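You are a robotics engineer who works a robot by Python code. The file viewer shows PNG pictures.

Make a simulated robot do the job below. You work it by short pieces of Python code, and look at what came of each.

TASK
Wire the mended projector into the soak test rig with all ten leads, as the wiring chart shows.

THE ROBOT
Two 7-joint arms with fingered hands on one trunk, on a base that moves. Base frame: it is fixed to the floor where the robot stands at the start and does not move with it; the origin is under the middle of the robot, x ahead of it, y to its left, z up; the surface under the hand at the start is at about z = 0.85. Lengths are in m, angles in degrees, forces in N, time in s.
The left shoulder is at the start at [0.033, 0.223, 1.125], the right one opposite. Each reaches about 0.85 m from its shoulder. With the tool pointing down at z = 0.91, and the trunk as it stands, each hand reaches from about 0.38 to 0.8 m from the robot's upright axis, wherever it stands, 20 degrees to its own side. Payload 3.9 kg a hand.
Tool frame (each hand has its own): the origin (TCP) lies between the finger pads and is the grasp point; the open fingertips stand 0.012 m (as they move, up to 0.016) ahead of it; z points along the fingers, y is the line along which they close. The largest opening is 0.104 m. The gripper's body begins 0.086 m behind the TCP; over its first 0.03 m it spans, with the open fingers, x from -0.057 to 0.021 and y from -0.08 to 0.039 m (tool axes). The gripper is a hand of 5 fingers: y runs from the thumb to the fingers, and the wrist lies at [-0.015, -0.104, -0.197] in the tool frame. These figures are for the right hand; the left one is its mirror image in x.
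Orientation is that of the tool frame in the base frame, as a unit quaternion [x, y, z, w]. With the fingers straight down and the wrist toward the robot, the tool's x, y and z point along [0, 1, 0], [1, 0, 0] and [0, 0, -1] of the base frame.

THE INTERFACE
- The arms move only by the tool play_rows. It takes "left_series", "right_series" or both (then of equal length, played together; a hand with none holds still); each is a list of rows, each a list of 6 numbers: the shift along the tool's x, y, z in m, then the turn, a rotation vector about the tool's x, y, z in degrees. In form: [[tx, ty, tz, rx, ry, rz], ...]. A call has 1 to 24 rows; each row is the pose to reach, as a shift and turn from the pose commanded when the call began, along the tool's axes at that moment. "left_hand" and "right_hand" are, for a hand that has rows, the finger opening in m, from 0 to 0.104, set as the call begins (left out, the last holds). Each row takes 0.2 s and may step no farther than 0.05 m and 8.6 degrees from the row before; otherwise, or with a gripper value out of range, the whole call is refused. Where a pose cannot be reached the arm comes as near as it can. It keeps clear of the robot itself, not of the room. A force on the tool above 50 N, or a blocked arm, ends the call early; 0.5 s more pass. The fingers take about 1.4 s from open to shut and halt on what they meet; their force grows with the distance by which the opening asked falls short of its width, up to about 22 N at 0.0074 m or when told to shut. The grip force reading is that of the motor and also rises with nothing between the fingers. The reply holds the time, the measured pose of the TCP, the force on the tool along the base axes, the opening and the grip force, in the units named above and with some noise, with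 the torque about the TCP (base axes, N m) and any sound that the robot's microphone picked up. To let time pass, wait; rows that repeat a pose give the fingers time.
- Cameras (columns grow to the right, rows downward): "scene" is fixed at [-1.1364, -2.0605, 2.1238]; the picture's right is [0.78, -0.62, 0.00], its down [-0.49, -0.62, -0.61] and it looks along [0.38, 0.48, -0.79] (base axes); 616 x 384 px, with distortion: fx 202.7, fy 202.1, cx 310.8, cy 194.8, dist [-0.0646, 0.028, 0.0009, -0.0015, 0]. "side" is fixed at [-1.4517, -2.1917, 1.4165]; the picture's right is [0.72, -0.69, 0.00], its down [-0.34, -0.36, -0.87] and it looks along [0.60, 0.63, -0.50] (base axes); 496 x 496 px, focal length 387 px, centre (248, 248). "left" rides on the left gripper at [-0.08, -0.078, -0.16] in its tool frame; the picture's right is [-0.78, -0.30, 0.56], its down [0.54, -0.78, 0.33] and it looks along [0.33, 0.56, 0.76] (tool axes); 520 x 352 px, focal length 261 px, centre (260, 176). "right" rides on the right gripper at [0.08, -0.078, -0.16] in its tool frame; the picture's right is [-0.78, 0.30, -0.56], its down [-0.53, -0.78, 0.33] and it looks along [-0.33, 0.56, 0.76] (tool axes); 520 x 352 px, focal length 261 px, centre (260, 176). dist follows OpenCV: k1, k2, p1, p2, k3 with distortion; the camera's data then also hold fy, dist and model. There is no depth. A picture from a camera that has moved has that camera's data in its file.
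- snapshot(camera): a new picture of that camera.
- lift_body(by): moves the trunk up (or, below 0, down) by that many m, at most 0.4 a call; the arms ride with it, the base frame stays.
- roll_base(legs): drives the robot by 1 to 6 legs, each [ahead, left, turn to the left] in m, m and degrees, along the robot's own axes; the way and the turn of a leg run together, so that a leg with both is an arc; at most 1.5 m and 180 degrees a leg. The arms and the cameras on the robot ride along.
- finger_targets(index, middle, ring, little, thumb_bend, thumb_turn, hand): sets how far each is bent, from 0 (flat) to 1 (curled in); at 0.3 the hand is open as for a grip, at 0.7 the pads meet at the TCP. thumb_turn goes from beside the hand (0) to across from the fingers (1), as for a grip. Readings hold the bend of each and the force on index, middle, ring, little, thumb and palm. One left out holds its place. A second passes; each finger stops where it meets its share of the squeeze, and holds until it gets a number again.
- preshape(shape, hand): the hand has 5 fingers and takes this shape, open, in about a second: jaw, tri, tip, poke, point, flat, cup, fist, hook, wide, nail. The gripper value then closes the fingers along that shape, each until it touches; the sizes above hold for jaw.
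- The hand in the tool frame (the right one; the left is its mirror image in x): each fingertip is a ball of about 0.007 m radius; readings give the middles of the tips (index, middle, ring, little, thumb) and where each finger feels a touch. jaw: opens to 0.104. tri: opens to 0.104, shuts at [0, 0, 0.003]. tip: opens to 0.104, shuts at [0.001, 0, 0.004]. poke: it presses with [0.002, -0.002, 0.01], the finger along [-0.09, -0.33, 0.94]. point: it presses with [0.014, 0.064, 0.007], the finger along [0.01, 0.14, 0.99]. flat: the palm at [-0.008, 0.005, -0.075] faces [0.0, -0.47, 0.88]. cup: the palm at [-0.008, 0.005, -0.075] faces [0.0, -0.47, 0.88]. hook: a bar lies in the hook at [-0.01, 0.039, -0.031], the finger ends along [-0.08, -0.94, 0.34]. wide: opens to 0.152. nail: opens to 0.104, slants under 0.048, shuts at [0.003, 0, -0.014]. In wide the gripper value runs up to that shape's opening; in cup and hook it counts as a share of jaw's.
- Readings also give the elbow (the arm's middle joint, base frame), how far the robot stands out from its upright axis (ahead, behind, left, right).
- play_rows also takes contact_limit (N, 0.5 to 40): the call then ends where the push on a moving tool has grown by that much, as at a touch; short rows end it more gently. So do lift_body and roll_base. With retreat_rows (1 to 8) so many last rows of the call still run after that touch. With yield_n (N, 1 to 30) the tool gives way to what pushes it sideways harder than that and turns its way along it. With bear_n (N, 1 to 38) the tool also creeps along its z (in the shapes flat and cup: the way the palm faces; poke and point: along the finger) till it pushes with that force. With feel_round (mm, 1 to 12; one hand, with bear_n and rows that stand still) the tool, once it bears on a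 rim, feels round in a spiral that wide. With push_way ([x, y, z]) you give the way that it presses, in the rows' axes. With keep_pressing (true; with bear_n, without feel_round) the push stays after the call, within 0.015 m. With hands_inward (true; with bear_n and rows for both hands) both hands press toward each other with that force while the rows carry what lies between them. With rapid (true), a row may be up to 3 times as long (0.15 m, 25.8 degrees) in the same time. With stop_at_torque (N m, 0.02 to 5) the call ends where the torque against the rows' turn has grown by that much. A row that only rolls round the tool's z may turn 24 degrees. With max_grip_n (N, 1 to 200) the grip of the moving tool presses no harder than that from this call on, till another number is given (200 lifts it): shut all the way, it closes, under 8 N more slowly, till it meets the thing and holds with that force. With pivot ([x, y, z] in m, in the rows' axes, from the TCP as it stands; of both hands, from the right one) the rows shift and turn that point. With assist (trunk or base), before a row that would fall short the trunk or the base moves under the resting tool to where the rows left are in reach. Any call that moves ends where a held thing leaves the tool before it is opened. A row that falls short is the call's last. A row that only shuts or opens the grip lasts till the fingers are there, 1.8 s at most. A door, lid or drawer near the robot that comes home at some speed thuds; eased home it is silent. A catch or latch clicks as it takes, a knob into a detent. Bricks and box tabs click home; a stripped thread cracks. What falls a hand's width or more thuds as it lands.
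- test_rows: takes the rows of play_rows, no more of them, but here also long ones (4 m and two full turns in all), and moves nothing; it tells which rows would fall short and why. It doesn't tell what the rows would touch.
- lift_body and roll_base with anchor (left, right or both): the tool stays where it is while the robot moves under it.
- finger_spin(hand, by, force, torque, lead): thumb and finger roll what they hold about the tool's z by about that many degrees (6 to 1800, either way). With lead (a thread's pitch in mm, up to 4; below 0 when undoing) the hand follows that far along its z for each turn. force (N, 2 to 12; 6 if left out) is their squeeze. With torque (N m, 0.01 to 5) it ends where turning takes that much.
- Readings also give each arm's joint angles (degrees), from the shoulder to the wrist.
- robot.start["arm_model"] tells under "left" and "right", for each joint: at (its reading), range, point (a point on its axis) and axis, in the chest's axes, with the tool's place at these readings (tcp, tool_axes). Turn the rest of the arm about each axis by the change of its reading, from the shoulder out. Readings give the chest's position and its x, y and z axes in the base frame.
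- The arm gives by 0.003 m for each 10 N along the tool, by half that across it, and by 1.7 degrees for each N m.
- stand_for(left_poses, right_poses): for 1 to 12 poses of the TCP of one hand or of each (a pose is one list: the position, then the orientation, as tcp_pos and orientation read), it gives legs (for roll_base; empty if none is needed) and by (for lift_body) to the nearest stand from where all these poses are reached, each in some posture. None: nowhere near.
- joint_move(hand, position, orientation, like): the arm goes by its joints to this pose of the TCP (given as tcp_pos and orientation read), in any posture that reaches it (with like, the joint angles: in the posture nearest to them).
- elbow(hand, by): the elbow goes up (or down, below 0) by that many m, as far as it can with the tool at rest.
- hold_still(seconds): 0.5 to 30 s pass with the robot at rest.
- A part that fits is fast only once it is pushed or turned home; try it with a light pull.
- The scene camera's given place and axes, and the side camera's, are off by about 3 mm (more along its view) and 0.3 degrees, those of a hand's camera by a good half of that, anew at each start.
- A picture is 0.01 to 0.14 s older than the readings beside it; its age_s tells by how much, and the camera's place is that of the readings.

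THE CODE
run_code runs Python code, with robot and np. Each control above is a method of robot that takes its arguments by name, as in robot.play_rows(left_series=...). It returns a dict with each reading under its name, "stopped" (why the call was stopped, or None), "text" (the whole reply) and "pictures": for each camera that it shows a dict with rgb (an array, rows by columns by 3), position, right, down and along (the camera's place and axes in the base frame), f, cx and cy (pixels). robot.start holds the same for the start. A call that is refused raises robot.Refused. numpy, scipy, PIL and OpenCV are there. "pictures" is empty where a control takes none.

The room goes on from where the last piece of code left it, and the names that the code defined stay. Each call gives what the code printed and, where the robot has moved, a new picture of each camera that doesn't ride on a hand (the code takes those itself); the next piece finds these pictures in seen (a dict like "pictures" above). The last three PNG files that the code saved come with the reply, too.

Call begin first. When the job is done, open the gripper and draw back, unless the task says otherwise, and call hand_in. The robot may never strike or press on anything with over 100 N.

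Request:
begin()

```text
The code runs in /workdir/runs/start0.
clock: 0.0
left_tcp_pos: [0.5983, 0.087, 1.1552]
left_orientation: [0.706, 0.708, -0.001, -0.001]
left_force: [-0.3, -0.4, 0.1]
left_torque: [0.02, -0.04, 0.0]
left_finger_gap: 0.1037
left_gripper_force: 0.1
left_shape: jaw
left_bend: [0.3, 0.3, 0.3, 0.3, 0.3, 0.97]
left_finger forces: [0.0, 0.1, 0.0, 0.1, 0.0, 0.1]
left_fingertips: [[-0.0061, 0.0576, 0.0023], [0.0105, 0.0591, 0.0037], [0.0281, 0.0596, 0.0001], [0.0434, 0.0578, -0.0195], [0.0005, -0.0591, 0.0015]]
left_joint angles: [89.5, 4.2, -29.3, 74.5, 26.6, -115.0, 29.9]
left_elbow: [0.3592, 0.2356, 1.1133]
right_tcp_pos: [0.3465, -0.2666, 1.2217]
right_orientation: [0.708, 0.707, 0.001, -0.001]
right_force: [-0.6, 0.0, -0.6]
right_torque: [-0.02, -0.02, 0.01]
right_finger_gap: 0.1036
right_gripper_force: 0.0
right_shape: jaw
right_bend: [0.3, 0.3, 0.3, 0.3, 0.3, 0.97]
right_finger forces: [0.0, 0.1, 0.0, 0.0, 0.0, 0.0]
right_fingertips: [[0.0057, 0.0589, 0.0041], [-0.0108, 0.0592, 0.0041], [-0.0272, 0.0592, -0.0001], [-0.042, 0.0574, -0.0192], [0.0007, -0.059, 0.002]]
right_joint angles: [5.0, 123.5, 45.4, 116.7, -64.8, 81.5, -132.7]
right_elbow: [0.0465, -0.4896, 1.3188]
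trunk travel left (down, up): [-0.243, 0.148]
robot x, y, heading: [-0.0014, 0.0018, -0.2]
stands out: [0.674, 0.397, 0.306, 0.569]
chest position: [-0.0068, -0.0014, 1.1279]
chest axes: [[0.9967, 0.0001, -0.081], [0.0, 1.0, 0.0013], [0.081, -0.0013, 0.9967]]
at 0 s; pictures: scene, side
```

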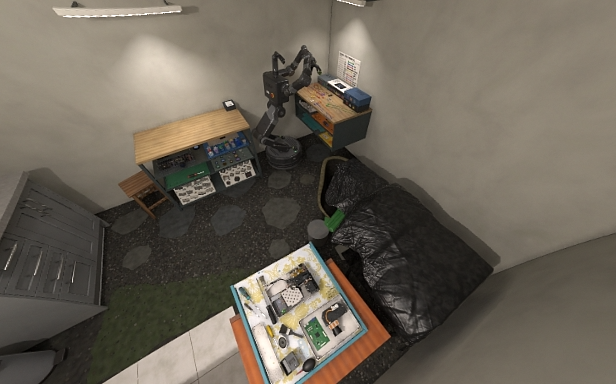

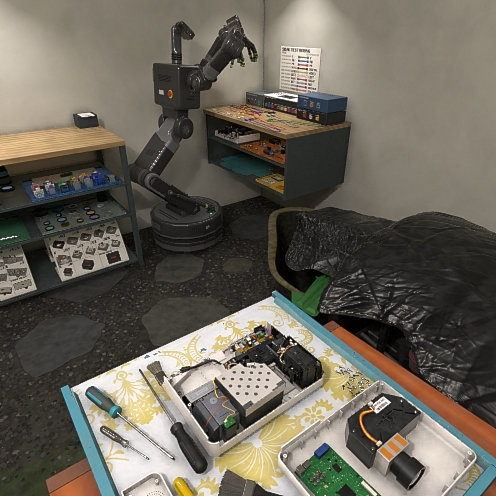

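```python
from PIL import Image
import numpy as np, json
print({k:(v if k not in('pictures',) else list(v.keys())) for k,v in robot.start.items() if k!='text'})
for c in ['left','right']:
    r=robot.snapshot(camera=c)
    p=r['pictures'][c]
    print({k:v for k,v in p.items() if k!='rgb'})
    Image.fromarray(p['rgb']).resize((1040,704),Image.LANCZOS).save(f'{c}.png')
p=robot.start['pictures']['side']
Image.fromarray(p['rgb'][30:160,190:360]).resize((170*6,130*6),Image.LANCZOS).save('sidez.png')
```

```text
{'stopped': None, 'clock': 0.0, 'left_tcp_pos': [0.5983, 0.087, 1.1552], 'left_orientation': [0.706, 0.708, -0.001, -0.001], 'left_force': [-0.3, -0.4, 0.1], 'left_torque': [0.02, -0.04, 0.0], 'left_finger_gap': 0.1037, 'left_gripper_force': 0.1, 'left_shape': 'jaw', 'left_bend': [0.3, 0.3, 0.3, 0.3, 0.3, 0.97], 'left_finger forces': [0.0, 0.1, 0.0, 0.1, 0.0, 0.1], 'left_fingertips': [[-0.0061, 0.0576, 0.0023], [0.0105, 0.0591, 0.0037], [0.0281, 0.0596, 0.0001], [0.0434, 0.0578, -0.0195], [0.0005, -0.0591, 0.0015]], 'left_joint angles': [89.5, 4.2, -29.3, 74.5, 26.6, -115.0, 29.9], 'left_elbow': [0.3592, 0.2356, 1.1133], 'right_tcp_pos': [0.3465, -0.2666, 1.2217], 'right_orientation': [0.708, 0.707, 0.001, -0.001], 'right_force': [-0.6, 0.0, -0.6], 'right_torque': [-0.02, -0.02, 0.01], 'right_finger_gap': 0.1036, 'right_gripper_force': 0.0, 'right_shape': 'jaw', 'right_bend': [0.3, 0.3, 0.3, 0.3, 0.3, 0.97], 'right_finger forces': [0.0, 0.1, 0.0, 0.0, 0.0, 0.0], 'right_fingertips': [[0.0057, 0.0589, 0.0041], [-0.0108, 0.0592, 0.0041], [-0.0272, 0.0592, -0.0001], [-0.042, 0.0574, -0.0192], [0.0007, -0.059, 0.002]], 'right_joint angles': [5.0, 123.5, 45.4, 116.7, -64.8, 81.5, -132.7], 'right_elbow': [0.0465, -0.4896, 1.3188], 'trunk travel left (down, up)': [-0.243, 0.148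], 'robot x, y, heading': [-0.0014, 0.0018, -0.2], 'stands out': [0.674, 0.397, 0.306, 0.569], 'chest position': [-0.0068, -0.0014, 1.1279], 'chest axes': [[0.9967, 0.0001, -0.081], [0.0, 1.0, 0.0013], [0.081, -0.0013, 0.9967]], 'pictures': ['scene', 'right', 'left', 'side'], 'arm_model': {'left': {'at': [89.54, 4.17, -29.33, 74.47, 26.64, -115.01, 29.92], 'range': [[-66.0, 170.0], [-23.0, 147.0], [-147.0, 147.0], [2.0, 144.0], [-164.0, 164.0], [-115.0, 115.0], [-172.0, 172.0]], 'point': [[0.0388, 0.155, 0.0004], [0.0388, 0.2245, 0.0003], [0.1368, 0.2316, -0.0004], [0.3664, 0.2385, 0.0154], [0.4151, 0.199, 0.0917], [0.4782, 0.1064, 0.2642], [0.5147, 0.1064, 0.223]], 'axis': [[-0.0001, -1.0, 0.0013], [0.0069, 0.0013, 1.0], [-0.9973, -0.0726, 0.007], [0.0599, -0.8702, -0.4891], [-0.3071, 0.4502, -0.8385], [-0.3723, -0.8677, -0.3295], [-0.6639, 0.0009, 0.7478]], 'slides': [False, False, False, False, False, False, False], 'tcp': [0.5982, 0.0911, 0.076], 'tool_axes': [[-0.0009, 1.0, -0.002], [0.9968, 0.001, 0.0802], [0.0802, -0.0019, -0.9968]]}, 'right': {'at': [5.04, 123.54, 45.35, 116.71, -64.76, 81.5, -132.67], 'range': [[-66.0, 170.0], [-23.0, 147.0], [-147.0, 147.0], [2.0, 144.0], [-164.0, 164.0], [-115.0, 115.0], [-172.0, 172.0]], 'point': [[0.0388, -0.1521, 0.0007], [0.0388, -0.2216, 0.0008], [0.0339, -0.3034, 0.055], [0.0356, -0.4865, 0.1945], [0.0986, -0.4276, 0.2427], [0.2221, -0.2783, 0.3116], [0.2587, -0.2784, 0.2705]], 'axis': [[-0.0001, -1.0, 0.0013], [-0.996, 0.0, -0.0889], [-0.0492, -0.8328, 0.5514], [-0.7607, 0.389, 0.5196], [0.6003, 0.7261, 0.3352], [-0.5477, 0.6787, -0.4893], [0.6651, -0.0016, -0.7467]], 'slides': [False, False, False, False, False, False, False], 'tcp': [0.3423, -0.2636, 0.1236], 'tool_axes': [[0.002, 1.0, -0.0004], [0.9966, -0.0019, 0.0818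], [0.0818, -0.0006, -0.9966]]}}}
{'position': array([0.5212, 0.009 , 1.3123]), 'right': array([-0.2962, -0.777 , -0.5554]), 'down': array([-0.779 ,  0.5331, -0.3303]), 'along': array([ 0.5527,  0.3348, -0.7631]), 'f': 260.7, 'cx': 260.0, 'cy': 176.0, 'age_s': 0.1}
{'position': array([ 0.2701, -0.1855,  1.3824]), 'right': array([ 0.2957, -0.7774,  0.5552]), 'down': array([-0.7772, -0.5336, -0.3334]), 'along': array([ 0.5555, -0.333 , -0.7619]), 'f': 260.7, 'cx': 260.0, 'cy': 176.0, 'age_s': 0.093}
at 0 s; pictures: left.png, right.png, sidez.png
```

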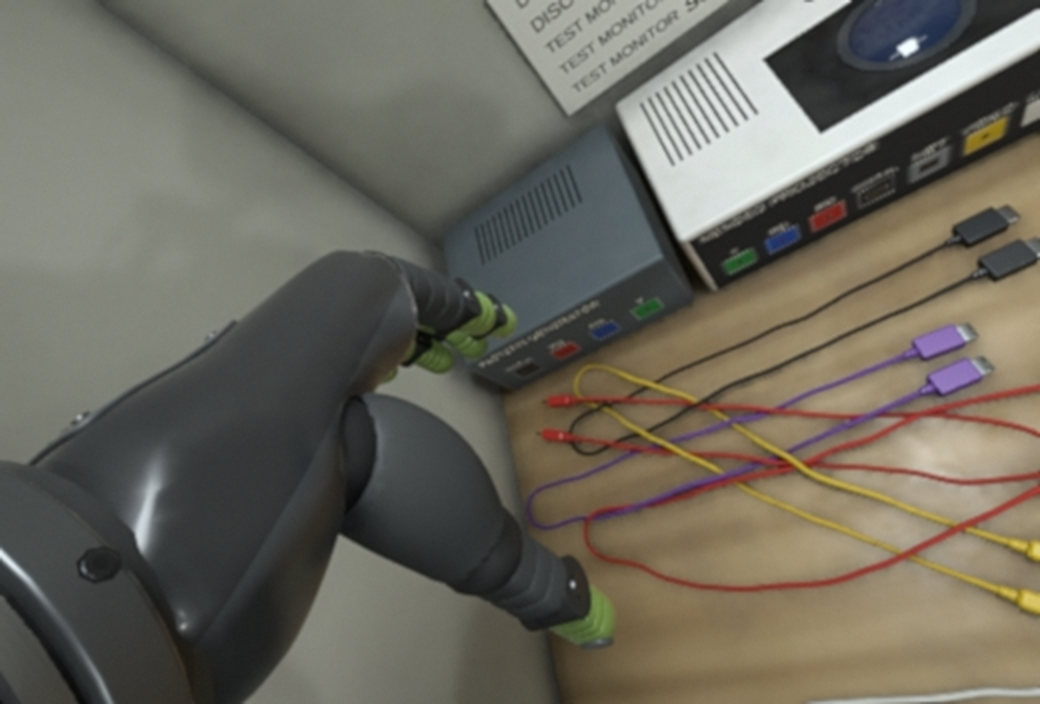

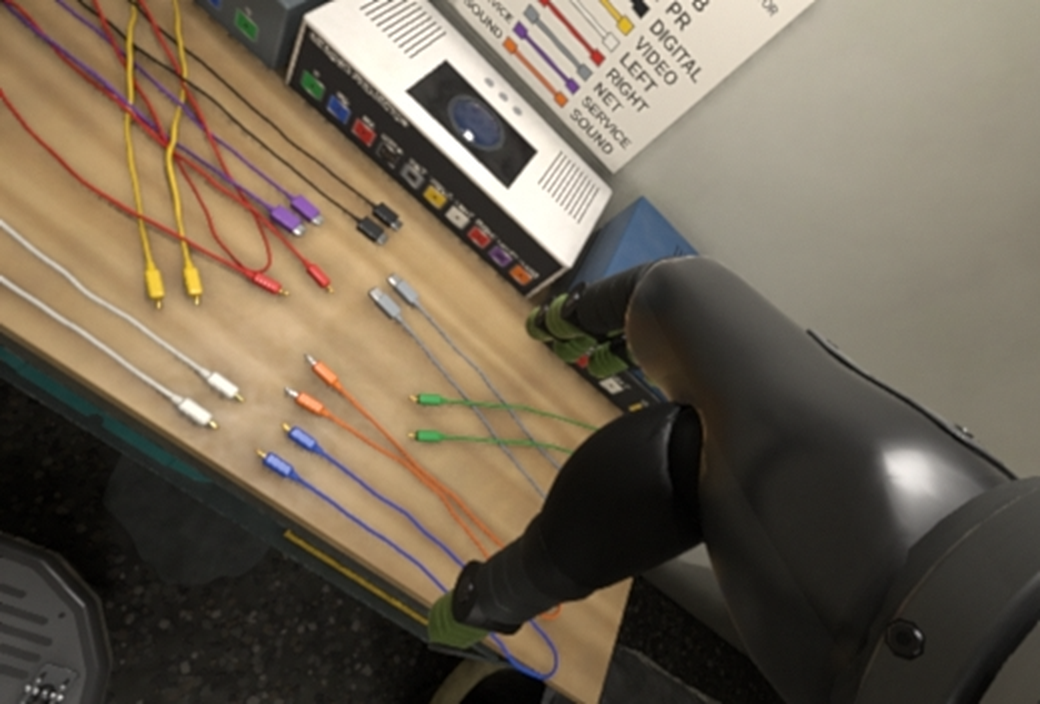

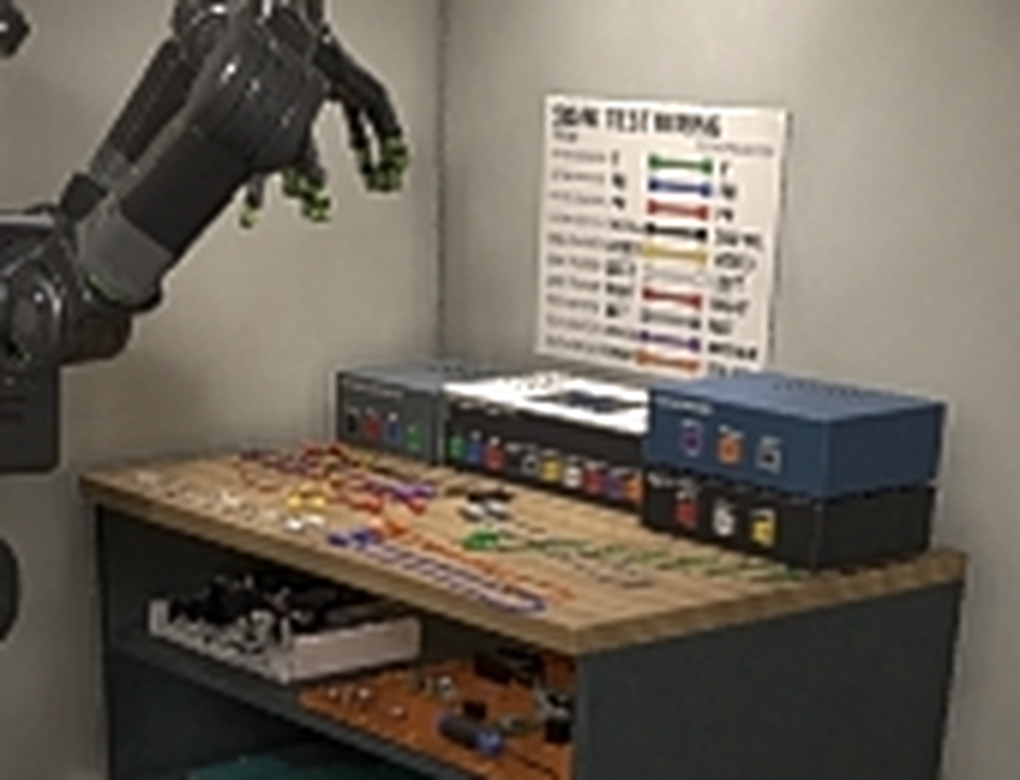

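```python
lib = r'''
import numpy as np, cv2, pickle, time
from PIL import Image, ImageDraw
from scipy.spatial.transform import Rotation as Rot, Slerp
np.set_printoptions(precision=4,suppress=True,linewidth=160)
A=lambda *x: np.array(x if len(x)>1 else x[0],float)
def unit(v):
    v=np.array(v,float); return v/np.linalg.norm(v)
def proj(p,P):
    P=np.asarray(P,float); d=P-p['position']
    z=d@p['along']
    return np.stack([p['cx']+p['f']*(d@p['right'])/z, p['cy']+p['f']*(d@p['down'])/z],-1),z
def ray(p,u,v):
    return unit(p['along']+p['right']*(u-p['cx'])/p['f']+p['down']*(v-p['cy'])/p['f'])
def hit(p,u,v,axis=2,val=0.85):
    d=ray(p,u,v); t=(val-p['position'][axis])/d[axis]; return p['position']+t*d
def warp(p,O,U,V,W,H,off=0.5):
    # pixel (i,j) -> O+U*i+V*j
    i,j=np.meshgrid(np.arange(W),np.arange(H))
    P=O+i[...,None]*U+j[...,None]*V
    uv,z=proj(p,P); uv=uv-off
    uv[z<=0.01]=-100
    return cv2.remap(p['rgb'],uv[...,0].astype('f4'),uv[...,1].astype('f4'),cv2.INTER_CUBIC,borderValue=(40,0,40))
def grid(im,f,xs,ys,fx,fy,col=(0,255,255),full=False):
    im=Image.fromarray(im); d=ImageDraw.Draw(im)
    for a in xs:
        for b in ys:
            u,v=fx(a),fy(b); d.line([u-3,v,u+3,v],fill=col); d.line([u,v-3,u,v+3],fill=col)
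    for a in xs: d.text((fx(a)-14,1),f%a,fill=(255,255,0))
    for b in ys: d.text((1,fy(b)-5),f%b,fill=(255,255,0))
    return im
def rng(a,b,s): return np.arange(np.ceil(a/s-1e-9),np.floor(b/s+1e-9)+1)*s
def top(p,x0,x1,y0,y1,z=0.85,res=0.001,step=0.05,raw=False):
    W=int((y1-y0)/res);H=int((x1-x0)/res)
    im=warp(p,A(x1,y1,z),A(0,-res,0),A(-res,0,0),W,H)
    if raw: return im
    return grid(im,'%.3f',rng(y0,y1,step),rng(x0,x1,step),lambda y:(y1-y)/res,lambda x:(x1-x)/res)
def front(p,x,y0,y1,z0,z1,res=0.0005,step=0.02,raw=False):
    W=int((y1-y0)/res);H=int((z1-z0)/res)
    im=warp(p,A(x,y1,z1),A(0,-res,0),A(0,0,-res),W,H)
    if raw: return im
    return grid(im,'%.3f',rng(y0,y1,step),rng(z0,z1,step),lambda y:(y1-y)/res,lambda z:(z1-z)/res)
def big(p,name,s=2):
    Image.fromarray(p['rgb']).resize((p['rgb'].shape[1]*s,p['rgb'].shape[0]*s),Image.LANCZOS).save(name)
def tri(obs):
    M=np.zeros((3,3));b=np.zeros(3)
    for p,u,v in obs:
        d=ray(p,u,v);Q=np.eye(3)-np.outer(d,d);M+=Q;b+=Q@p['position']
    X=np.linalg.solve(M,b)
    return X,[np.round(proj(p,X)[0]-A(u,v),1) for p,u,v in obs]
def cat(ims,horiz=True):
    ims=[Image.fromarray(i) if isinstance(i,np.ndarray) else i for i in ims]
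    if horiz:
        o=Image.new('RGB',(sum(i.width+4 for i in ims),max(i.height for i in ims)));x=0
        for i in ims:o.paste(i,(x,0));x+=i.width+4
    else:
        o=Image.new('RGB',(max(i.width for i in ims),sum(i.height+4 for i in ims)));x=0
        for i in ims:o.paste(i,(0,x));x+=i.height+4
    return o
'''
open('lib1.py','w').write(lib); exec(lib)
PICS=[]
def snap(c):
    global last
    r=robot.snapshot(camera=c); p=dict(r['pictures'][c])
    for k in ['position','right','down','along']: p[k]=np.array(p[k],float)
    p['cam']=c
    if c+'_tcp_pos' in r:
        p['tcp']=A(r[c+'_tcp_pos']); p['R']=Rot.from_quat(r[c+'_orientation']).as_matrix()
    PICS.append(p); p['id']=len(PICS)-1
    return p
r=robot.snapshot(camera='left'); print(r.keys()); print(r['text'])
pl=snap('left');pr=snap('right')
top(pl,0.3,1.0,-0.55,0.55).save('a.png'); top(pr,0.3,1.0,-0.55,0.55).save('b.png')
import time
```

```text
dict_keys(['stopped', 'text', 'taken', 'pictures'])
taken
at 0 s; pictures: a.png, b.png
```

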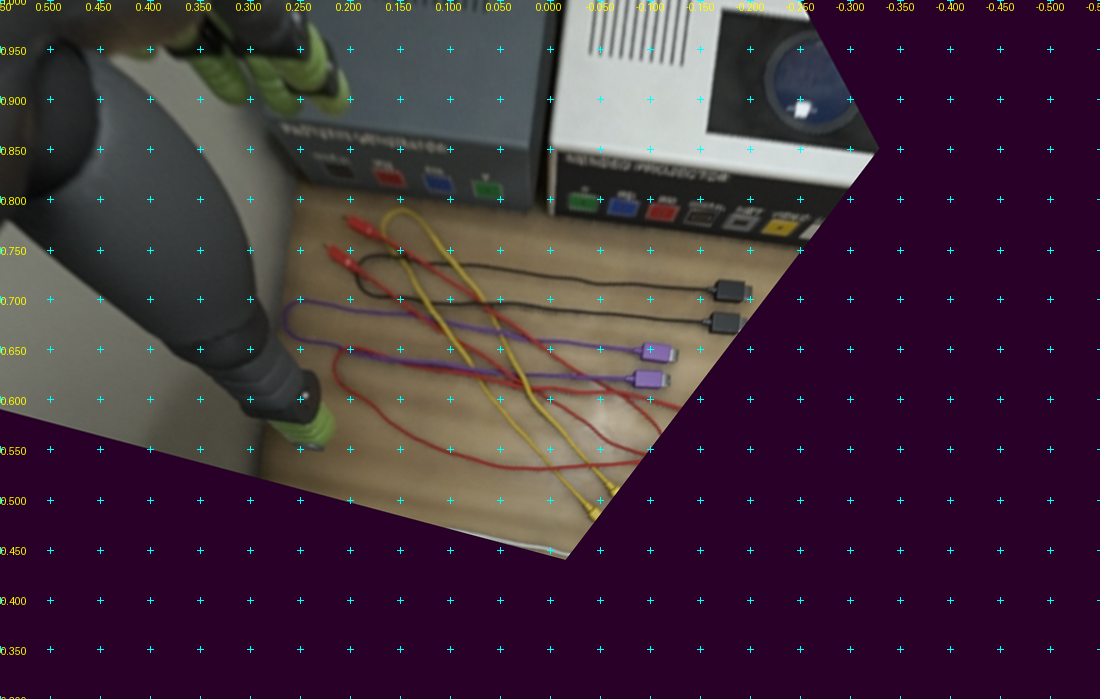

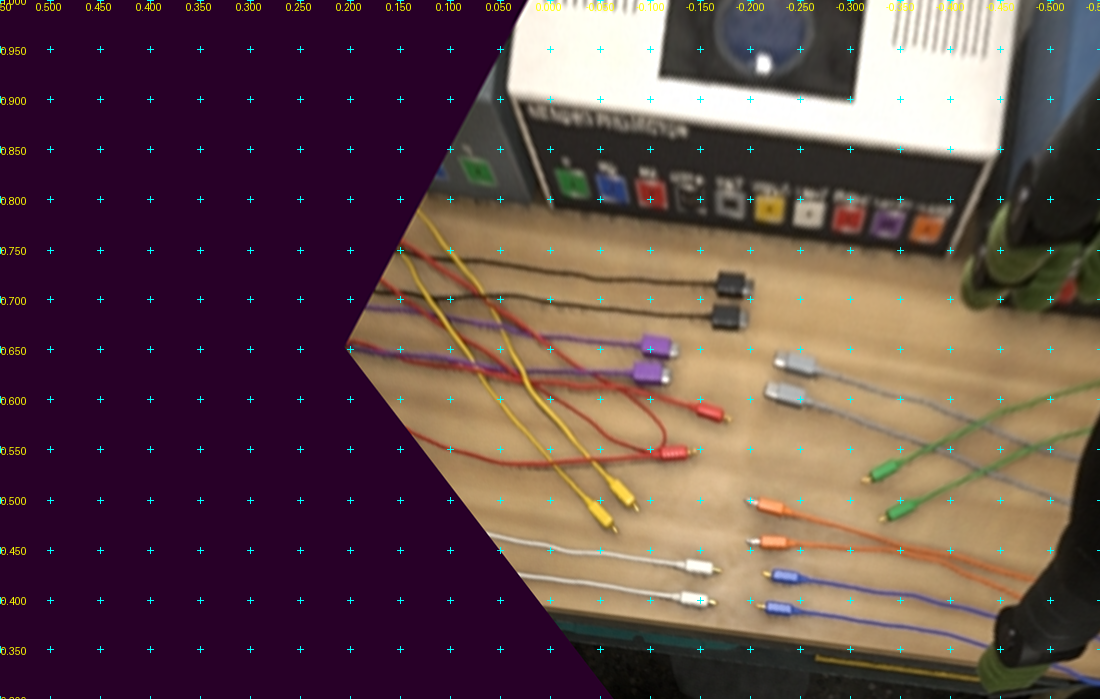

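```python
ps=dict(robot.start['pictures']['side']); pc=dict(robot.start['pictures']['scene'])
print({k:v for k,v in pc.items() if k!='rgb'})
for p in (ps,pc):
    for k in ['position','right','down','along']: p[k]=np.array(p[k],float)
# corner line
def hdir(p,u,v):
    d=ray(p,u,v); return unit(d[:2])
def inter(p1,d1,p2,d2):
    t=np.linalg.solve(np.array([d1,-d2]).T,p2-p1); return p1+t[0]*d1
print(hdir(pl,50,2),hdir(pl,215,117),hdir(ps,263,50))
print(inter(pl['position'][:2],hdir(pl,215,117),ps['position'][:2],hdir(ps,263.3,50)))
Image.fromarray(pc['rgb'][30:200,200:400]).resize((1000,850),Image.LANCZOS).save('a.png')
top(ps,-0.8,1.3,-1.2,1.0,z=0.0,res=0.0025,step=0.2).save('b.png')
top(ps,0.2,1.1,-0.9,0.5,z=0.85,res=0.0015,step=0.1).save('c.png')
```

```text
{'position': array([-1.1364, -2.0605,  2.1238]), 'right': array([ 0.7844, -0.6202,  0.    ]), 'down': array([-0.4928, -0.6232, -0.6073]), 'along': array([ 0.3766,  0.4763, -0.7945]), 'f': 202.7, 'cx': 310.8, 'cy': 194.8, 'fy': 202.1, 'dist': array([-0.0646,  0.028 ,  0.0009, -0.0015,  0.    ]), 'model': 'radial', 'age_s': 0.1}
[0.908  0.4189] [0.9131 0.4077] [0.7137 0.7005]
[1.0216 0.2324]
at 0 s; pictures: a.png, b.png, c.png
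```

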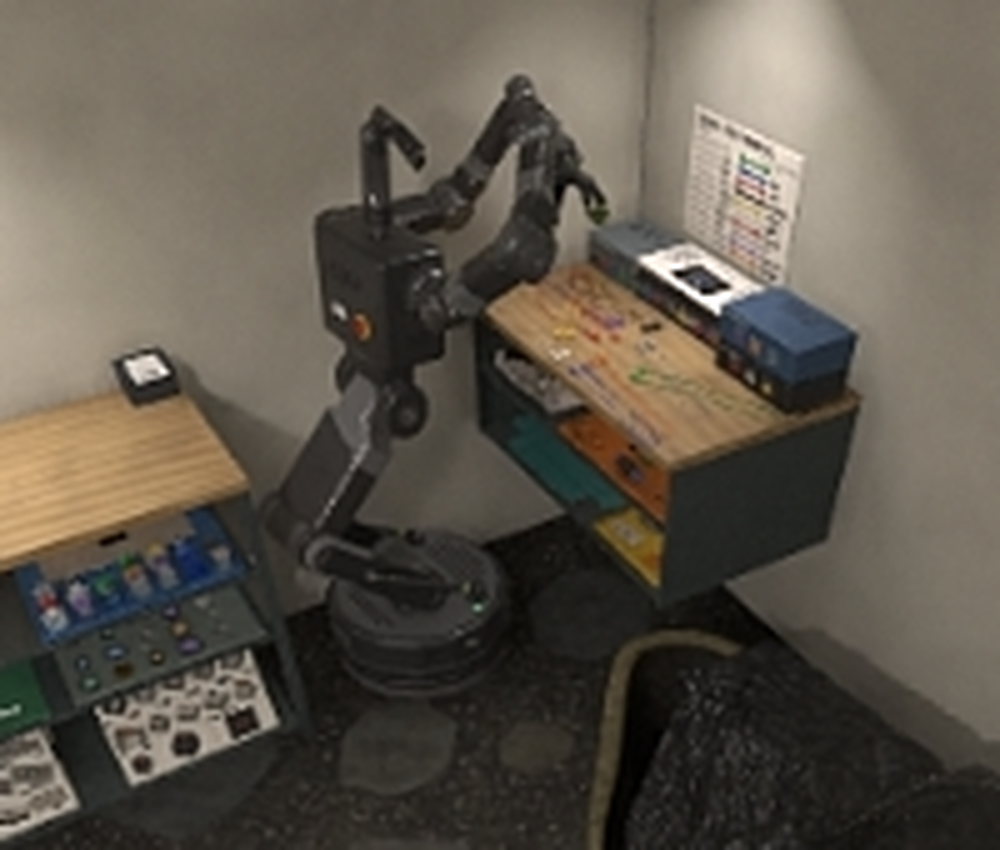

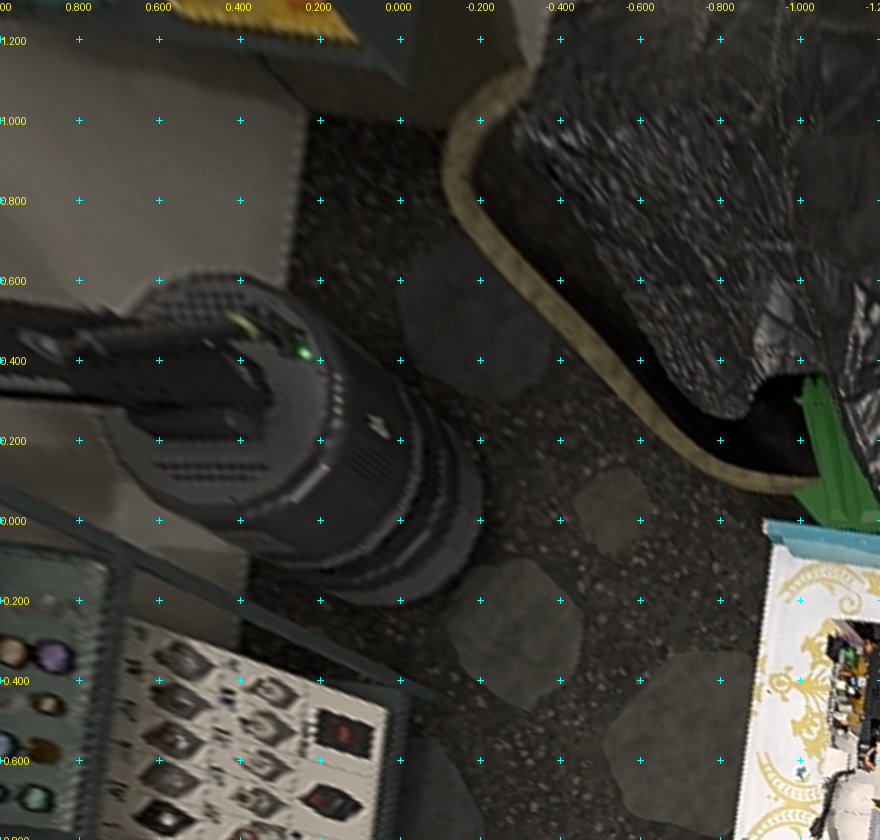

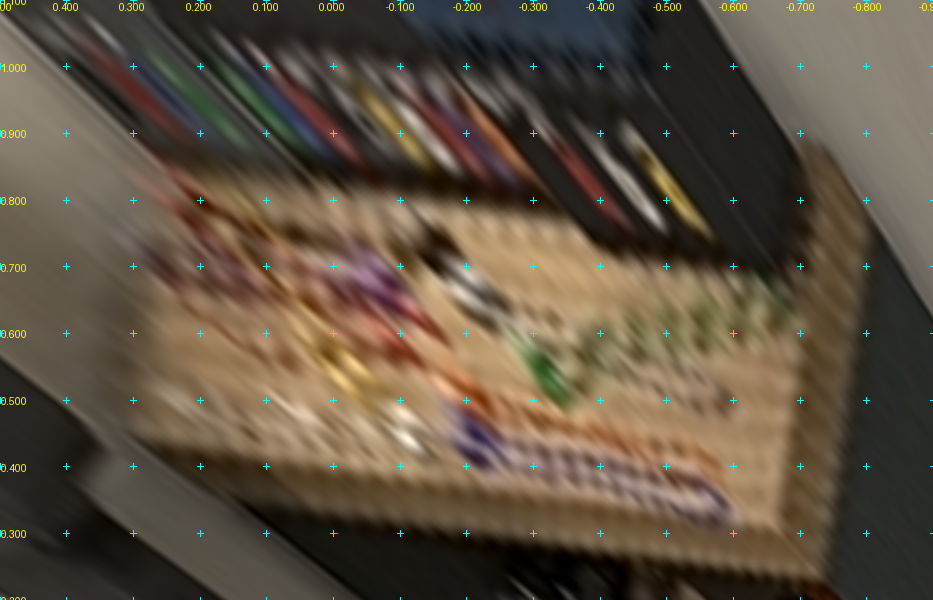

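```python
lib2 = r'''
S={}
def upd(r):
    for k,v in r.items():
        if k not in('pictures',): S[k]=v
    return r
def pose(h): return A(S[h+'_tcp_pos']),Rot.from_quat(S[h+'_orientation']).as_matrix()
def rv(v): return Rot.from_rotvec(np.radians(np.array(v,float))).as_matrix()
def rvec(R): return np.degrees(Rot.from_matrix(R).as_rotvec())
def path(p0,R0,wps,ds=0.04,da=7.5):
    out=[]
    for p1,R1 in wps:
        w=rvec(R1@R0.T); n=max(1,int(np.ceil(max(np.linalg.norm(p1-p0)/ds,np.linalg.norm(w)/da)-1e-9)))
        for i in range(1,n+1):
            out.append((p0+(p1-p0)*i/n, rv(w*i/n)@R0))
        p0,R0=p1,R1
    return out
def torows(p0,R0,ps): return [[float(a) for a in list(R0.T@(p-p0))+list(rvec(R0.T@R))] for p,R in ps]
def brief(h):
    p,R=pose(h)
    print(h,'tcp',p,'F',S[h+'_force'],'gap',S[h+'_finger_gap'],'gf',S[h+'_gripper_force'],'elb',S[h+'_elbow'],'q',S[h+'_joint angles'],'stop:',S.get('stopped'))
def extra(r):
    keys=('clock','left_','right_','trunk travel','robot x','stands out','chest ')
    ex=[l for l in r['text'].split('\n') if not l.startswith(keys)]
    if ex: print('  >>',' | '.join(ex))
def test(h,wps):
    p0,R0=pose(h)
    if isinstance(wps,tuple): wps=[wps]
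    r=robot.test_rows(**{h+'_series':torows(p0,R0,wps)}); return r['text']
def sim_ok(t): return 'short' not in t
'''
open('lib2.py','w').write(lib2); exec(lib2)
upd(robot.start)
p0,R0=pose('right')
R1=rv([0,-40,0])@R0
R1=rv([0,0,15])@R1
print(test('right',(A(0.58,-0.33,1.2),R1)))
print(test('right',(A(0.5,-0.5,1.15),R0)))
```

```text
every row is in reach
right fingertips at the last pose, as now bent (base frame): [[0.622, -0.311, 1.236], [0.628, -0.327, 1.236], [0.63, -0.344, 1.239], [0.621, -0.363, 1.253], [0.537, -0.34, 1.162]]
right hand would fall short: row 1 (row 1: joint 7 at its end (1 is at the shoulder); short by 0.007 m and 0.0 degrees; another posture of the arm reaches the last pose; with assist the robot looks for a place from which the rows are in reach)
right fingertips at the last pose, as now bent (base frame): [[0.557, -0.493, 1.149], [0.558, -0.51, 1.148], [0.558, -0.527, 1.152], [0.556, -0.542, 1.171], [0.44, -0.499, 1.15]]
at 0 s; pictures: scene, side
```

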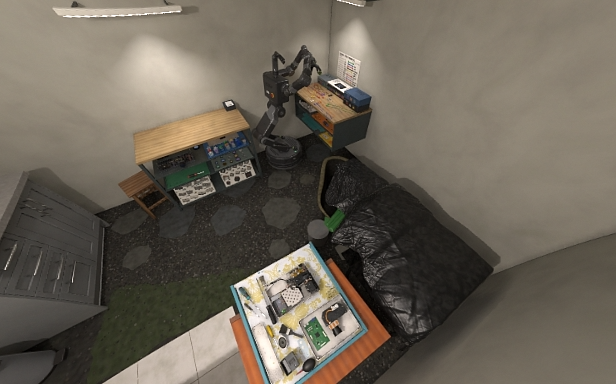

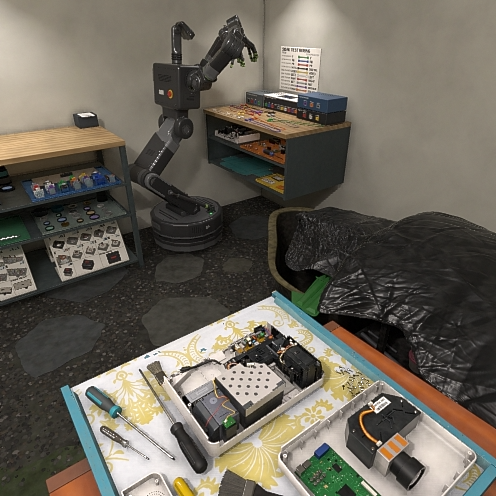

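```python
lib3 = r'''
CMD={}
def base(h):
    p,R=pose(h)
    if h in CMD:
        pc_,Rc=CMD[h]
        if np.linalg.norm(pc_-p)<0.004 and np.linalg.norm(rvec(Rc@R.T))<1.5: return pc_,Rc
    return p,R
def go(h,wps,gap=None,ds=0.04,da=7.5,check=True,quiet=False,hold=0,**kw):
    if isinstance(wps,tuple): wps=[wps]
    p0,R0=base(h)
    w2=[];Rl=R0;pl_=p0
    for p,R in wps:
        Rl=Rl if R is None else R; pl_=pl_ if p is None else A(p); w2.append((pl_,Rl))
    ps_=path(p0,R0,w2,ds,da); ps_+= [ps_[-1]]*hold
    if check:
        tp=ps_ if len(ps_)<=24 else [ps_[int(round(i))] for i in np.linspace(0,len(ps_)-1,24)]
        t=robot.test_rows(**{h+'_series':torows(p0,R0,tp)})['text']
        if 'every row is in reach' not in t:
            print('NOT MOVED:',t.split('\n')[0]); raise RuntimeError('unreachable')
    while ps_:
        ch,ps_=ps_[:24],ps_[24:]
        k={h+'_series':torows(p0,R0,ch)}
        if gap is not None: k[h+'_hand']=float(gap)
        r=upd(robot.play_rows(**k,**kw))
        extra(r)
        if r['stopped'] or 'bear_n' in kw:
            CMD.pop(h,None); break
        p0,R0=ch[-1]; CMD[h]=(p0,R0)
    if not quiet: brief(h)
    return r
def snap(c):
    r=robot.snapshot(camera=c); p=dict(r['pictures'][c])
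    for k in ['position','right','down','along']: p[k]=np.array(p[k],float)
    p['cam']=c
    p['L']=pose('left'); p['Rr']=pose('right')
    PICS.append(p); p['id']=len(PICS)-1
    return p
'''
open('lib3.py','w').write(lib3); exec(lib3)
r=go('right',(A(0.58,-0.33,1.2),R1))
print(r['text'])
p1=snap('right'); big(p1,'a.png')
```

```text
>> right joints allow a turn about the tool's z of: [0.0, 0.0]
right tcp [ 0.5808 -0.332   1.202 ] F [0.4, 1.0, -0.3] gap 0.1037 gf 0.1 elb [0.1099, -0.5199, 1.2466] q [-21.3, 113.5, 40.0, 103.1, -99.2, 22.8, -146.9] stop: None
clock: 2.1
left_tcp_pos: [0.5965, 0.0887, 1.1552]
left_orientation: [0.706, 0.708, 0.0, -0.002]
left_force: [0.2, -0.3, 0.0]
left_torque: [0.03, 0.03, 0.02]
left_finger_gap: 0.1037
left_gripper_force: 0.0
left_shape: jaw
left_bend: [0.3, 0.3, 0.3, 0.3, 0.3, 0.97]
left_finger forces: [0.0, 0.0, 0.0, 0.1, 0.1, 0.0]
left_fingertips: [[-0.0061, 0.0576, 0.0023], [0.0105, 0.0591, 0.0037], [0.0281, 0.0596, 0.0001], [0.0434, 0.0578, -0.0195], [0.0005, -0.0591, 0.0015]]
left_joint angles: [89.5, 4.3, -29.3, 74.8, 26.7, -115.3, 30.0]
left_elbow: [0.3656, 0.2369, 1.1141]
right_tcp_pos: [0.5808, -0.332, 1.202]
right_orientation: [0.572, 0.746, 0.272, 0.208]
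right_force: [0.4, 1.0, -0.3]
right_torque: [0.03, 0.01, -0.03]
right_finger_gap: 0.1037
right_gripper_force: 0.1
right_shape: jaw
right_bend: [0.3, 0.3, 0.3, 0.3, 0.3, 0.97]
right_finger forces: [0.0, 0.1, 0.0, 0.0, 0.1, 0.1]
right_fingertips: [[0.0057, 0.0589, 0.0041], [-0.0108, 0.0592, 0.0041], [-0.0272, 0.0592, -0.0001], [-0.042, 0.0574, -0.0192], [0.0007, -0.059, 0.002]]
right_joint angles: [-21.3, 113.5, 40.0, 103.1, -99.2, 22.8, -146.9]
right_elbow: [0.1099, -0.5199, 1.2466]
right joints allow a turn about the tool's z of: [0.0, 0.0]
trunk travel left (down, up): [-0.243, 0.148]
robot x, y, heading: [-0.0014, 0.0018, -0.2]
stands out: [0.673, 0.397, 0.306, 0.595]
chest position: [-0.0065, -0.0016, 1.1277]
chest axes: [[0.9967, 0.0001, -0.0814], [0.0, 1.0, 0.0015], [0.0814, -0.0015, 0.9967]]
at 2 s; pictures: scene, side, a.png
```

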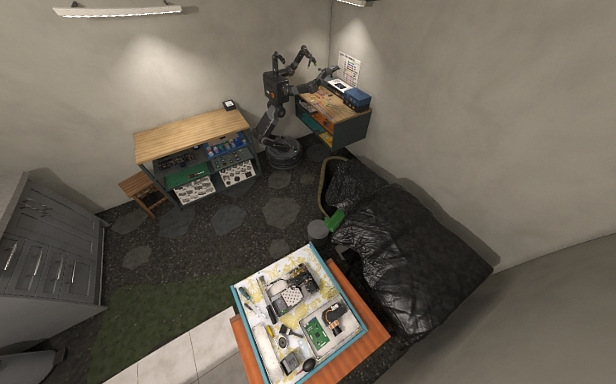

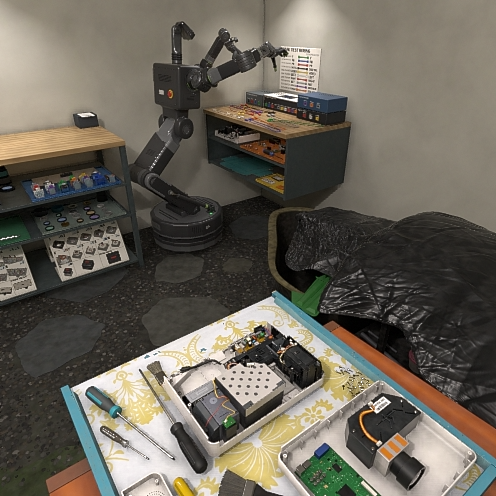

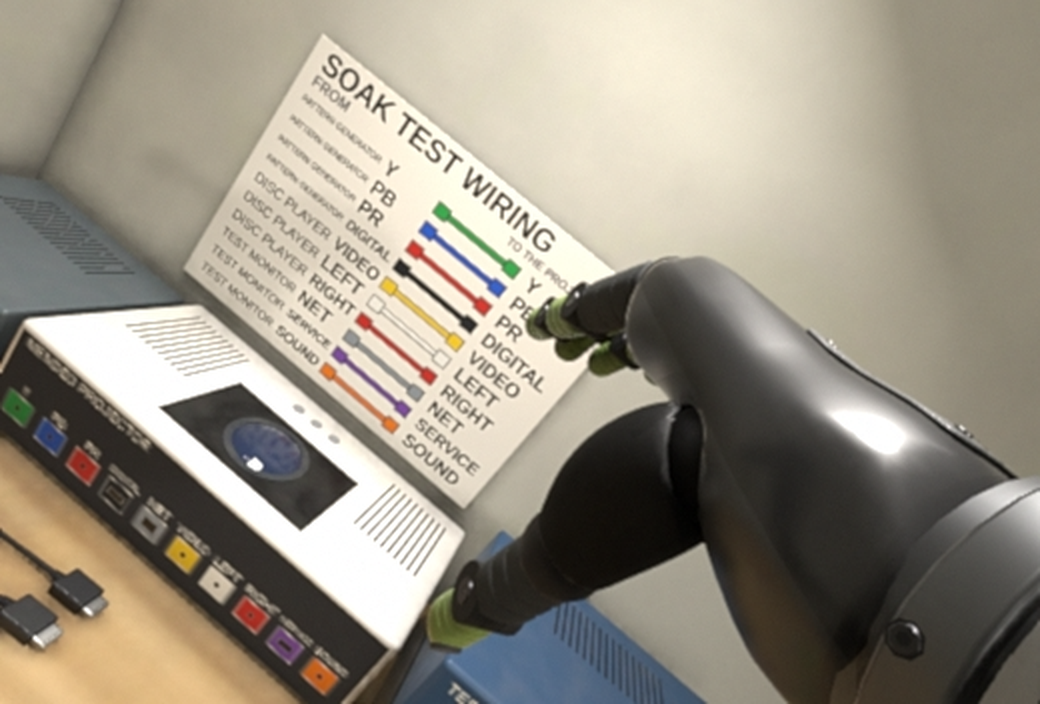

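```python
def undist(p):
    K=np.array([[p['f'],0,p['cx']],[0,p['fy'],p['cy']],[0,0,1]]); K2=K.copy(); K2[1,1]=p['f']
    q=dict(p); q['rgb']=cv2.undistort(p['rgb'],K,np.array(p['dist']),None,K2); return q
pcu=undist(pc)
a=top(pcu,-1.2,1.2,-1.4,0.6,z=0.0,res=0.003,step=0.2); b=top(pcu,-1.2,1.2,-1.4,0.6,z=0.85,res=0.003,step=0.2)
cat([a,b]).save('a.png')
a=top(ps,-1.2,1.2,-1.4,0.6,z=0.5,res=0.003,step=0.2); b=top(pcu,-1.2,1.2,-1.4,0.6,z=0.5,res=0.003,step=0.2)
cat([a,b]).save('b.png')
```

```text
at 2 s; pictures: a.png, b.png
```

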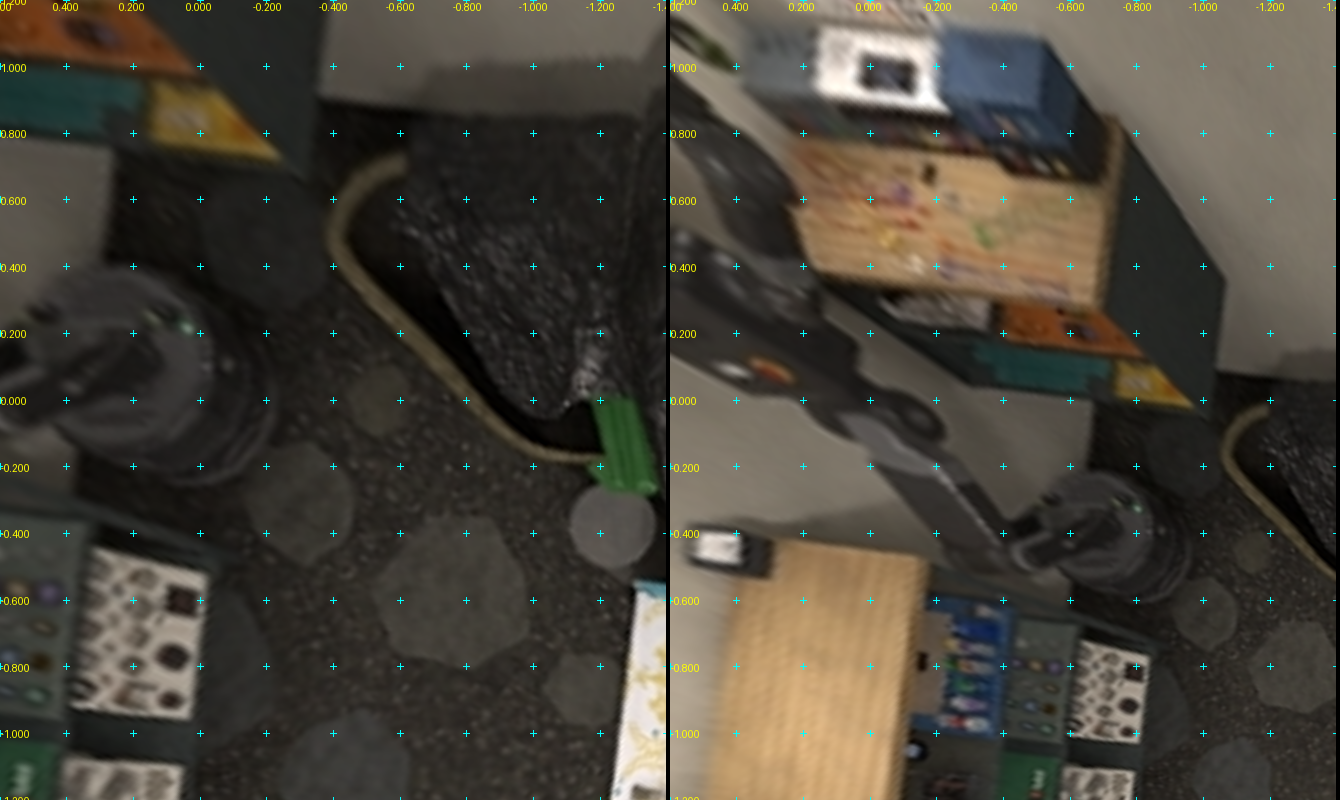

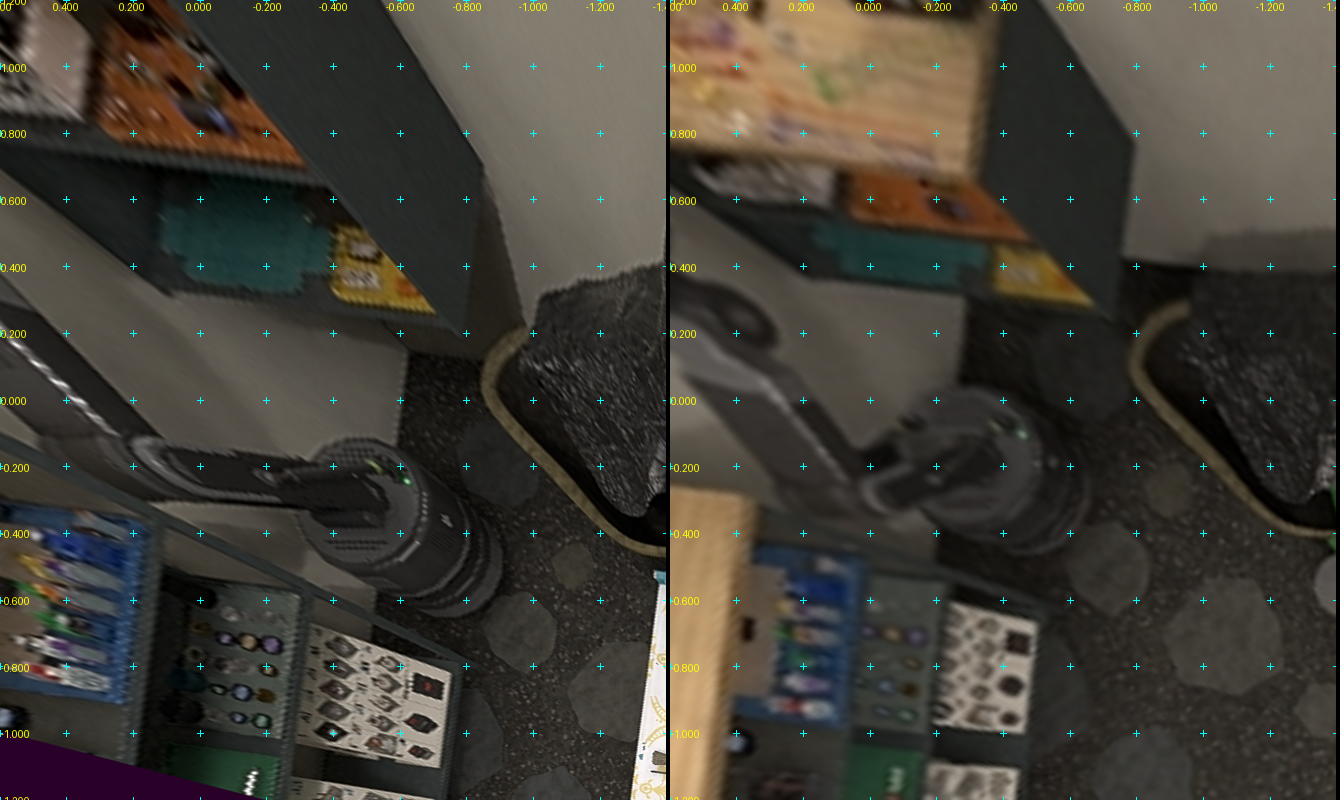

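```python
r=upd(robot.roll_base(legs=[[0,-0.03,0],[0,0,-6.1],[0,-0.17,0]])); CMD.clear()
extra(r); print(r['stopped'],S['robot x, y, heading'],S['stands out']); brief('left'); brief('right')
p2=snap('left'); p3=snap('right'); big(p2,'a.png'); big(p3,'b.png')
```

```text
None [-0.0178, -0.2026, -6.1] [0.674, 0.396, 0.306, 0.595]
left tcp [ 0.5853 -0.1757  1.1547] F [-0.2, -0.1, -0.9] gap 0.1037 gf 0.0 elb [0.365, -0.004, 1.1152] q [89.6, 4.2, -29.3, 74.6, 26.7, -115.2, 29.9] stop: None
right tcp [ 0.5248 -0.5905  1.2001] F [-0.2, 0.2, -0.1] gap 0.1037 gf 0.1 elb [0.0339, -0.7272, 1.2439] q [-21.3, 113.4, 40.0, 103.2, -99.4, 22.9, -146.6] stop: None
at 5 s; pictures: scene, side, a.png, b.png
```

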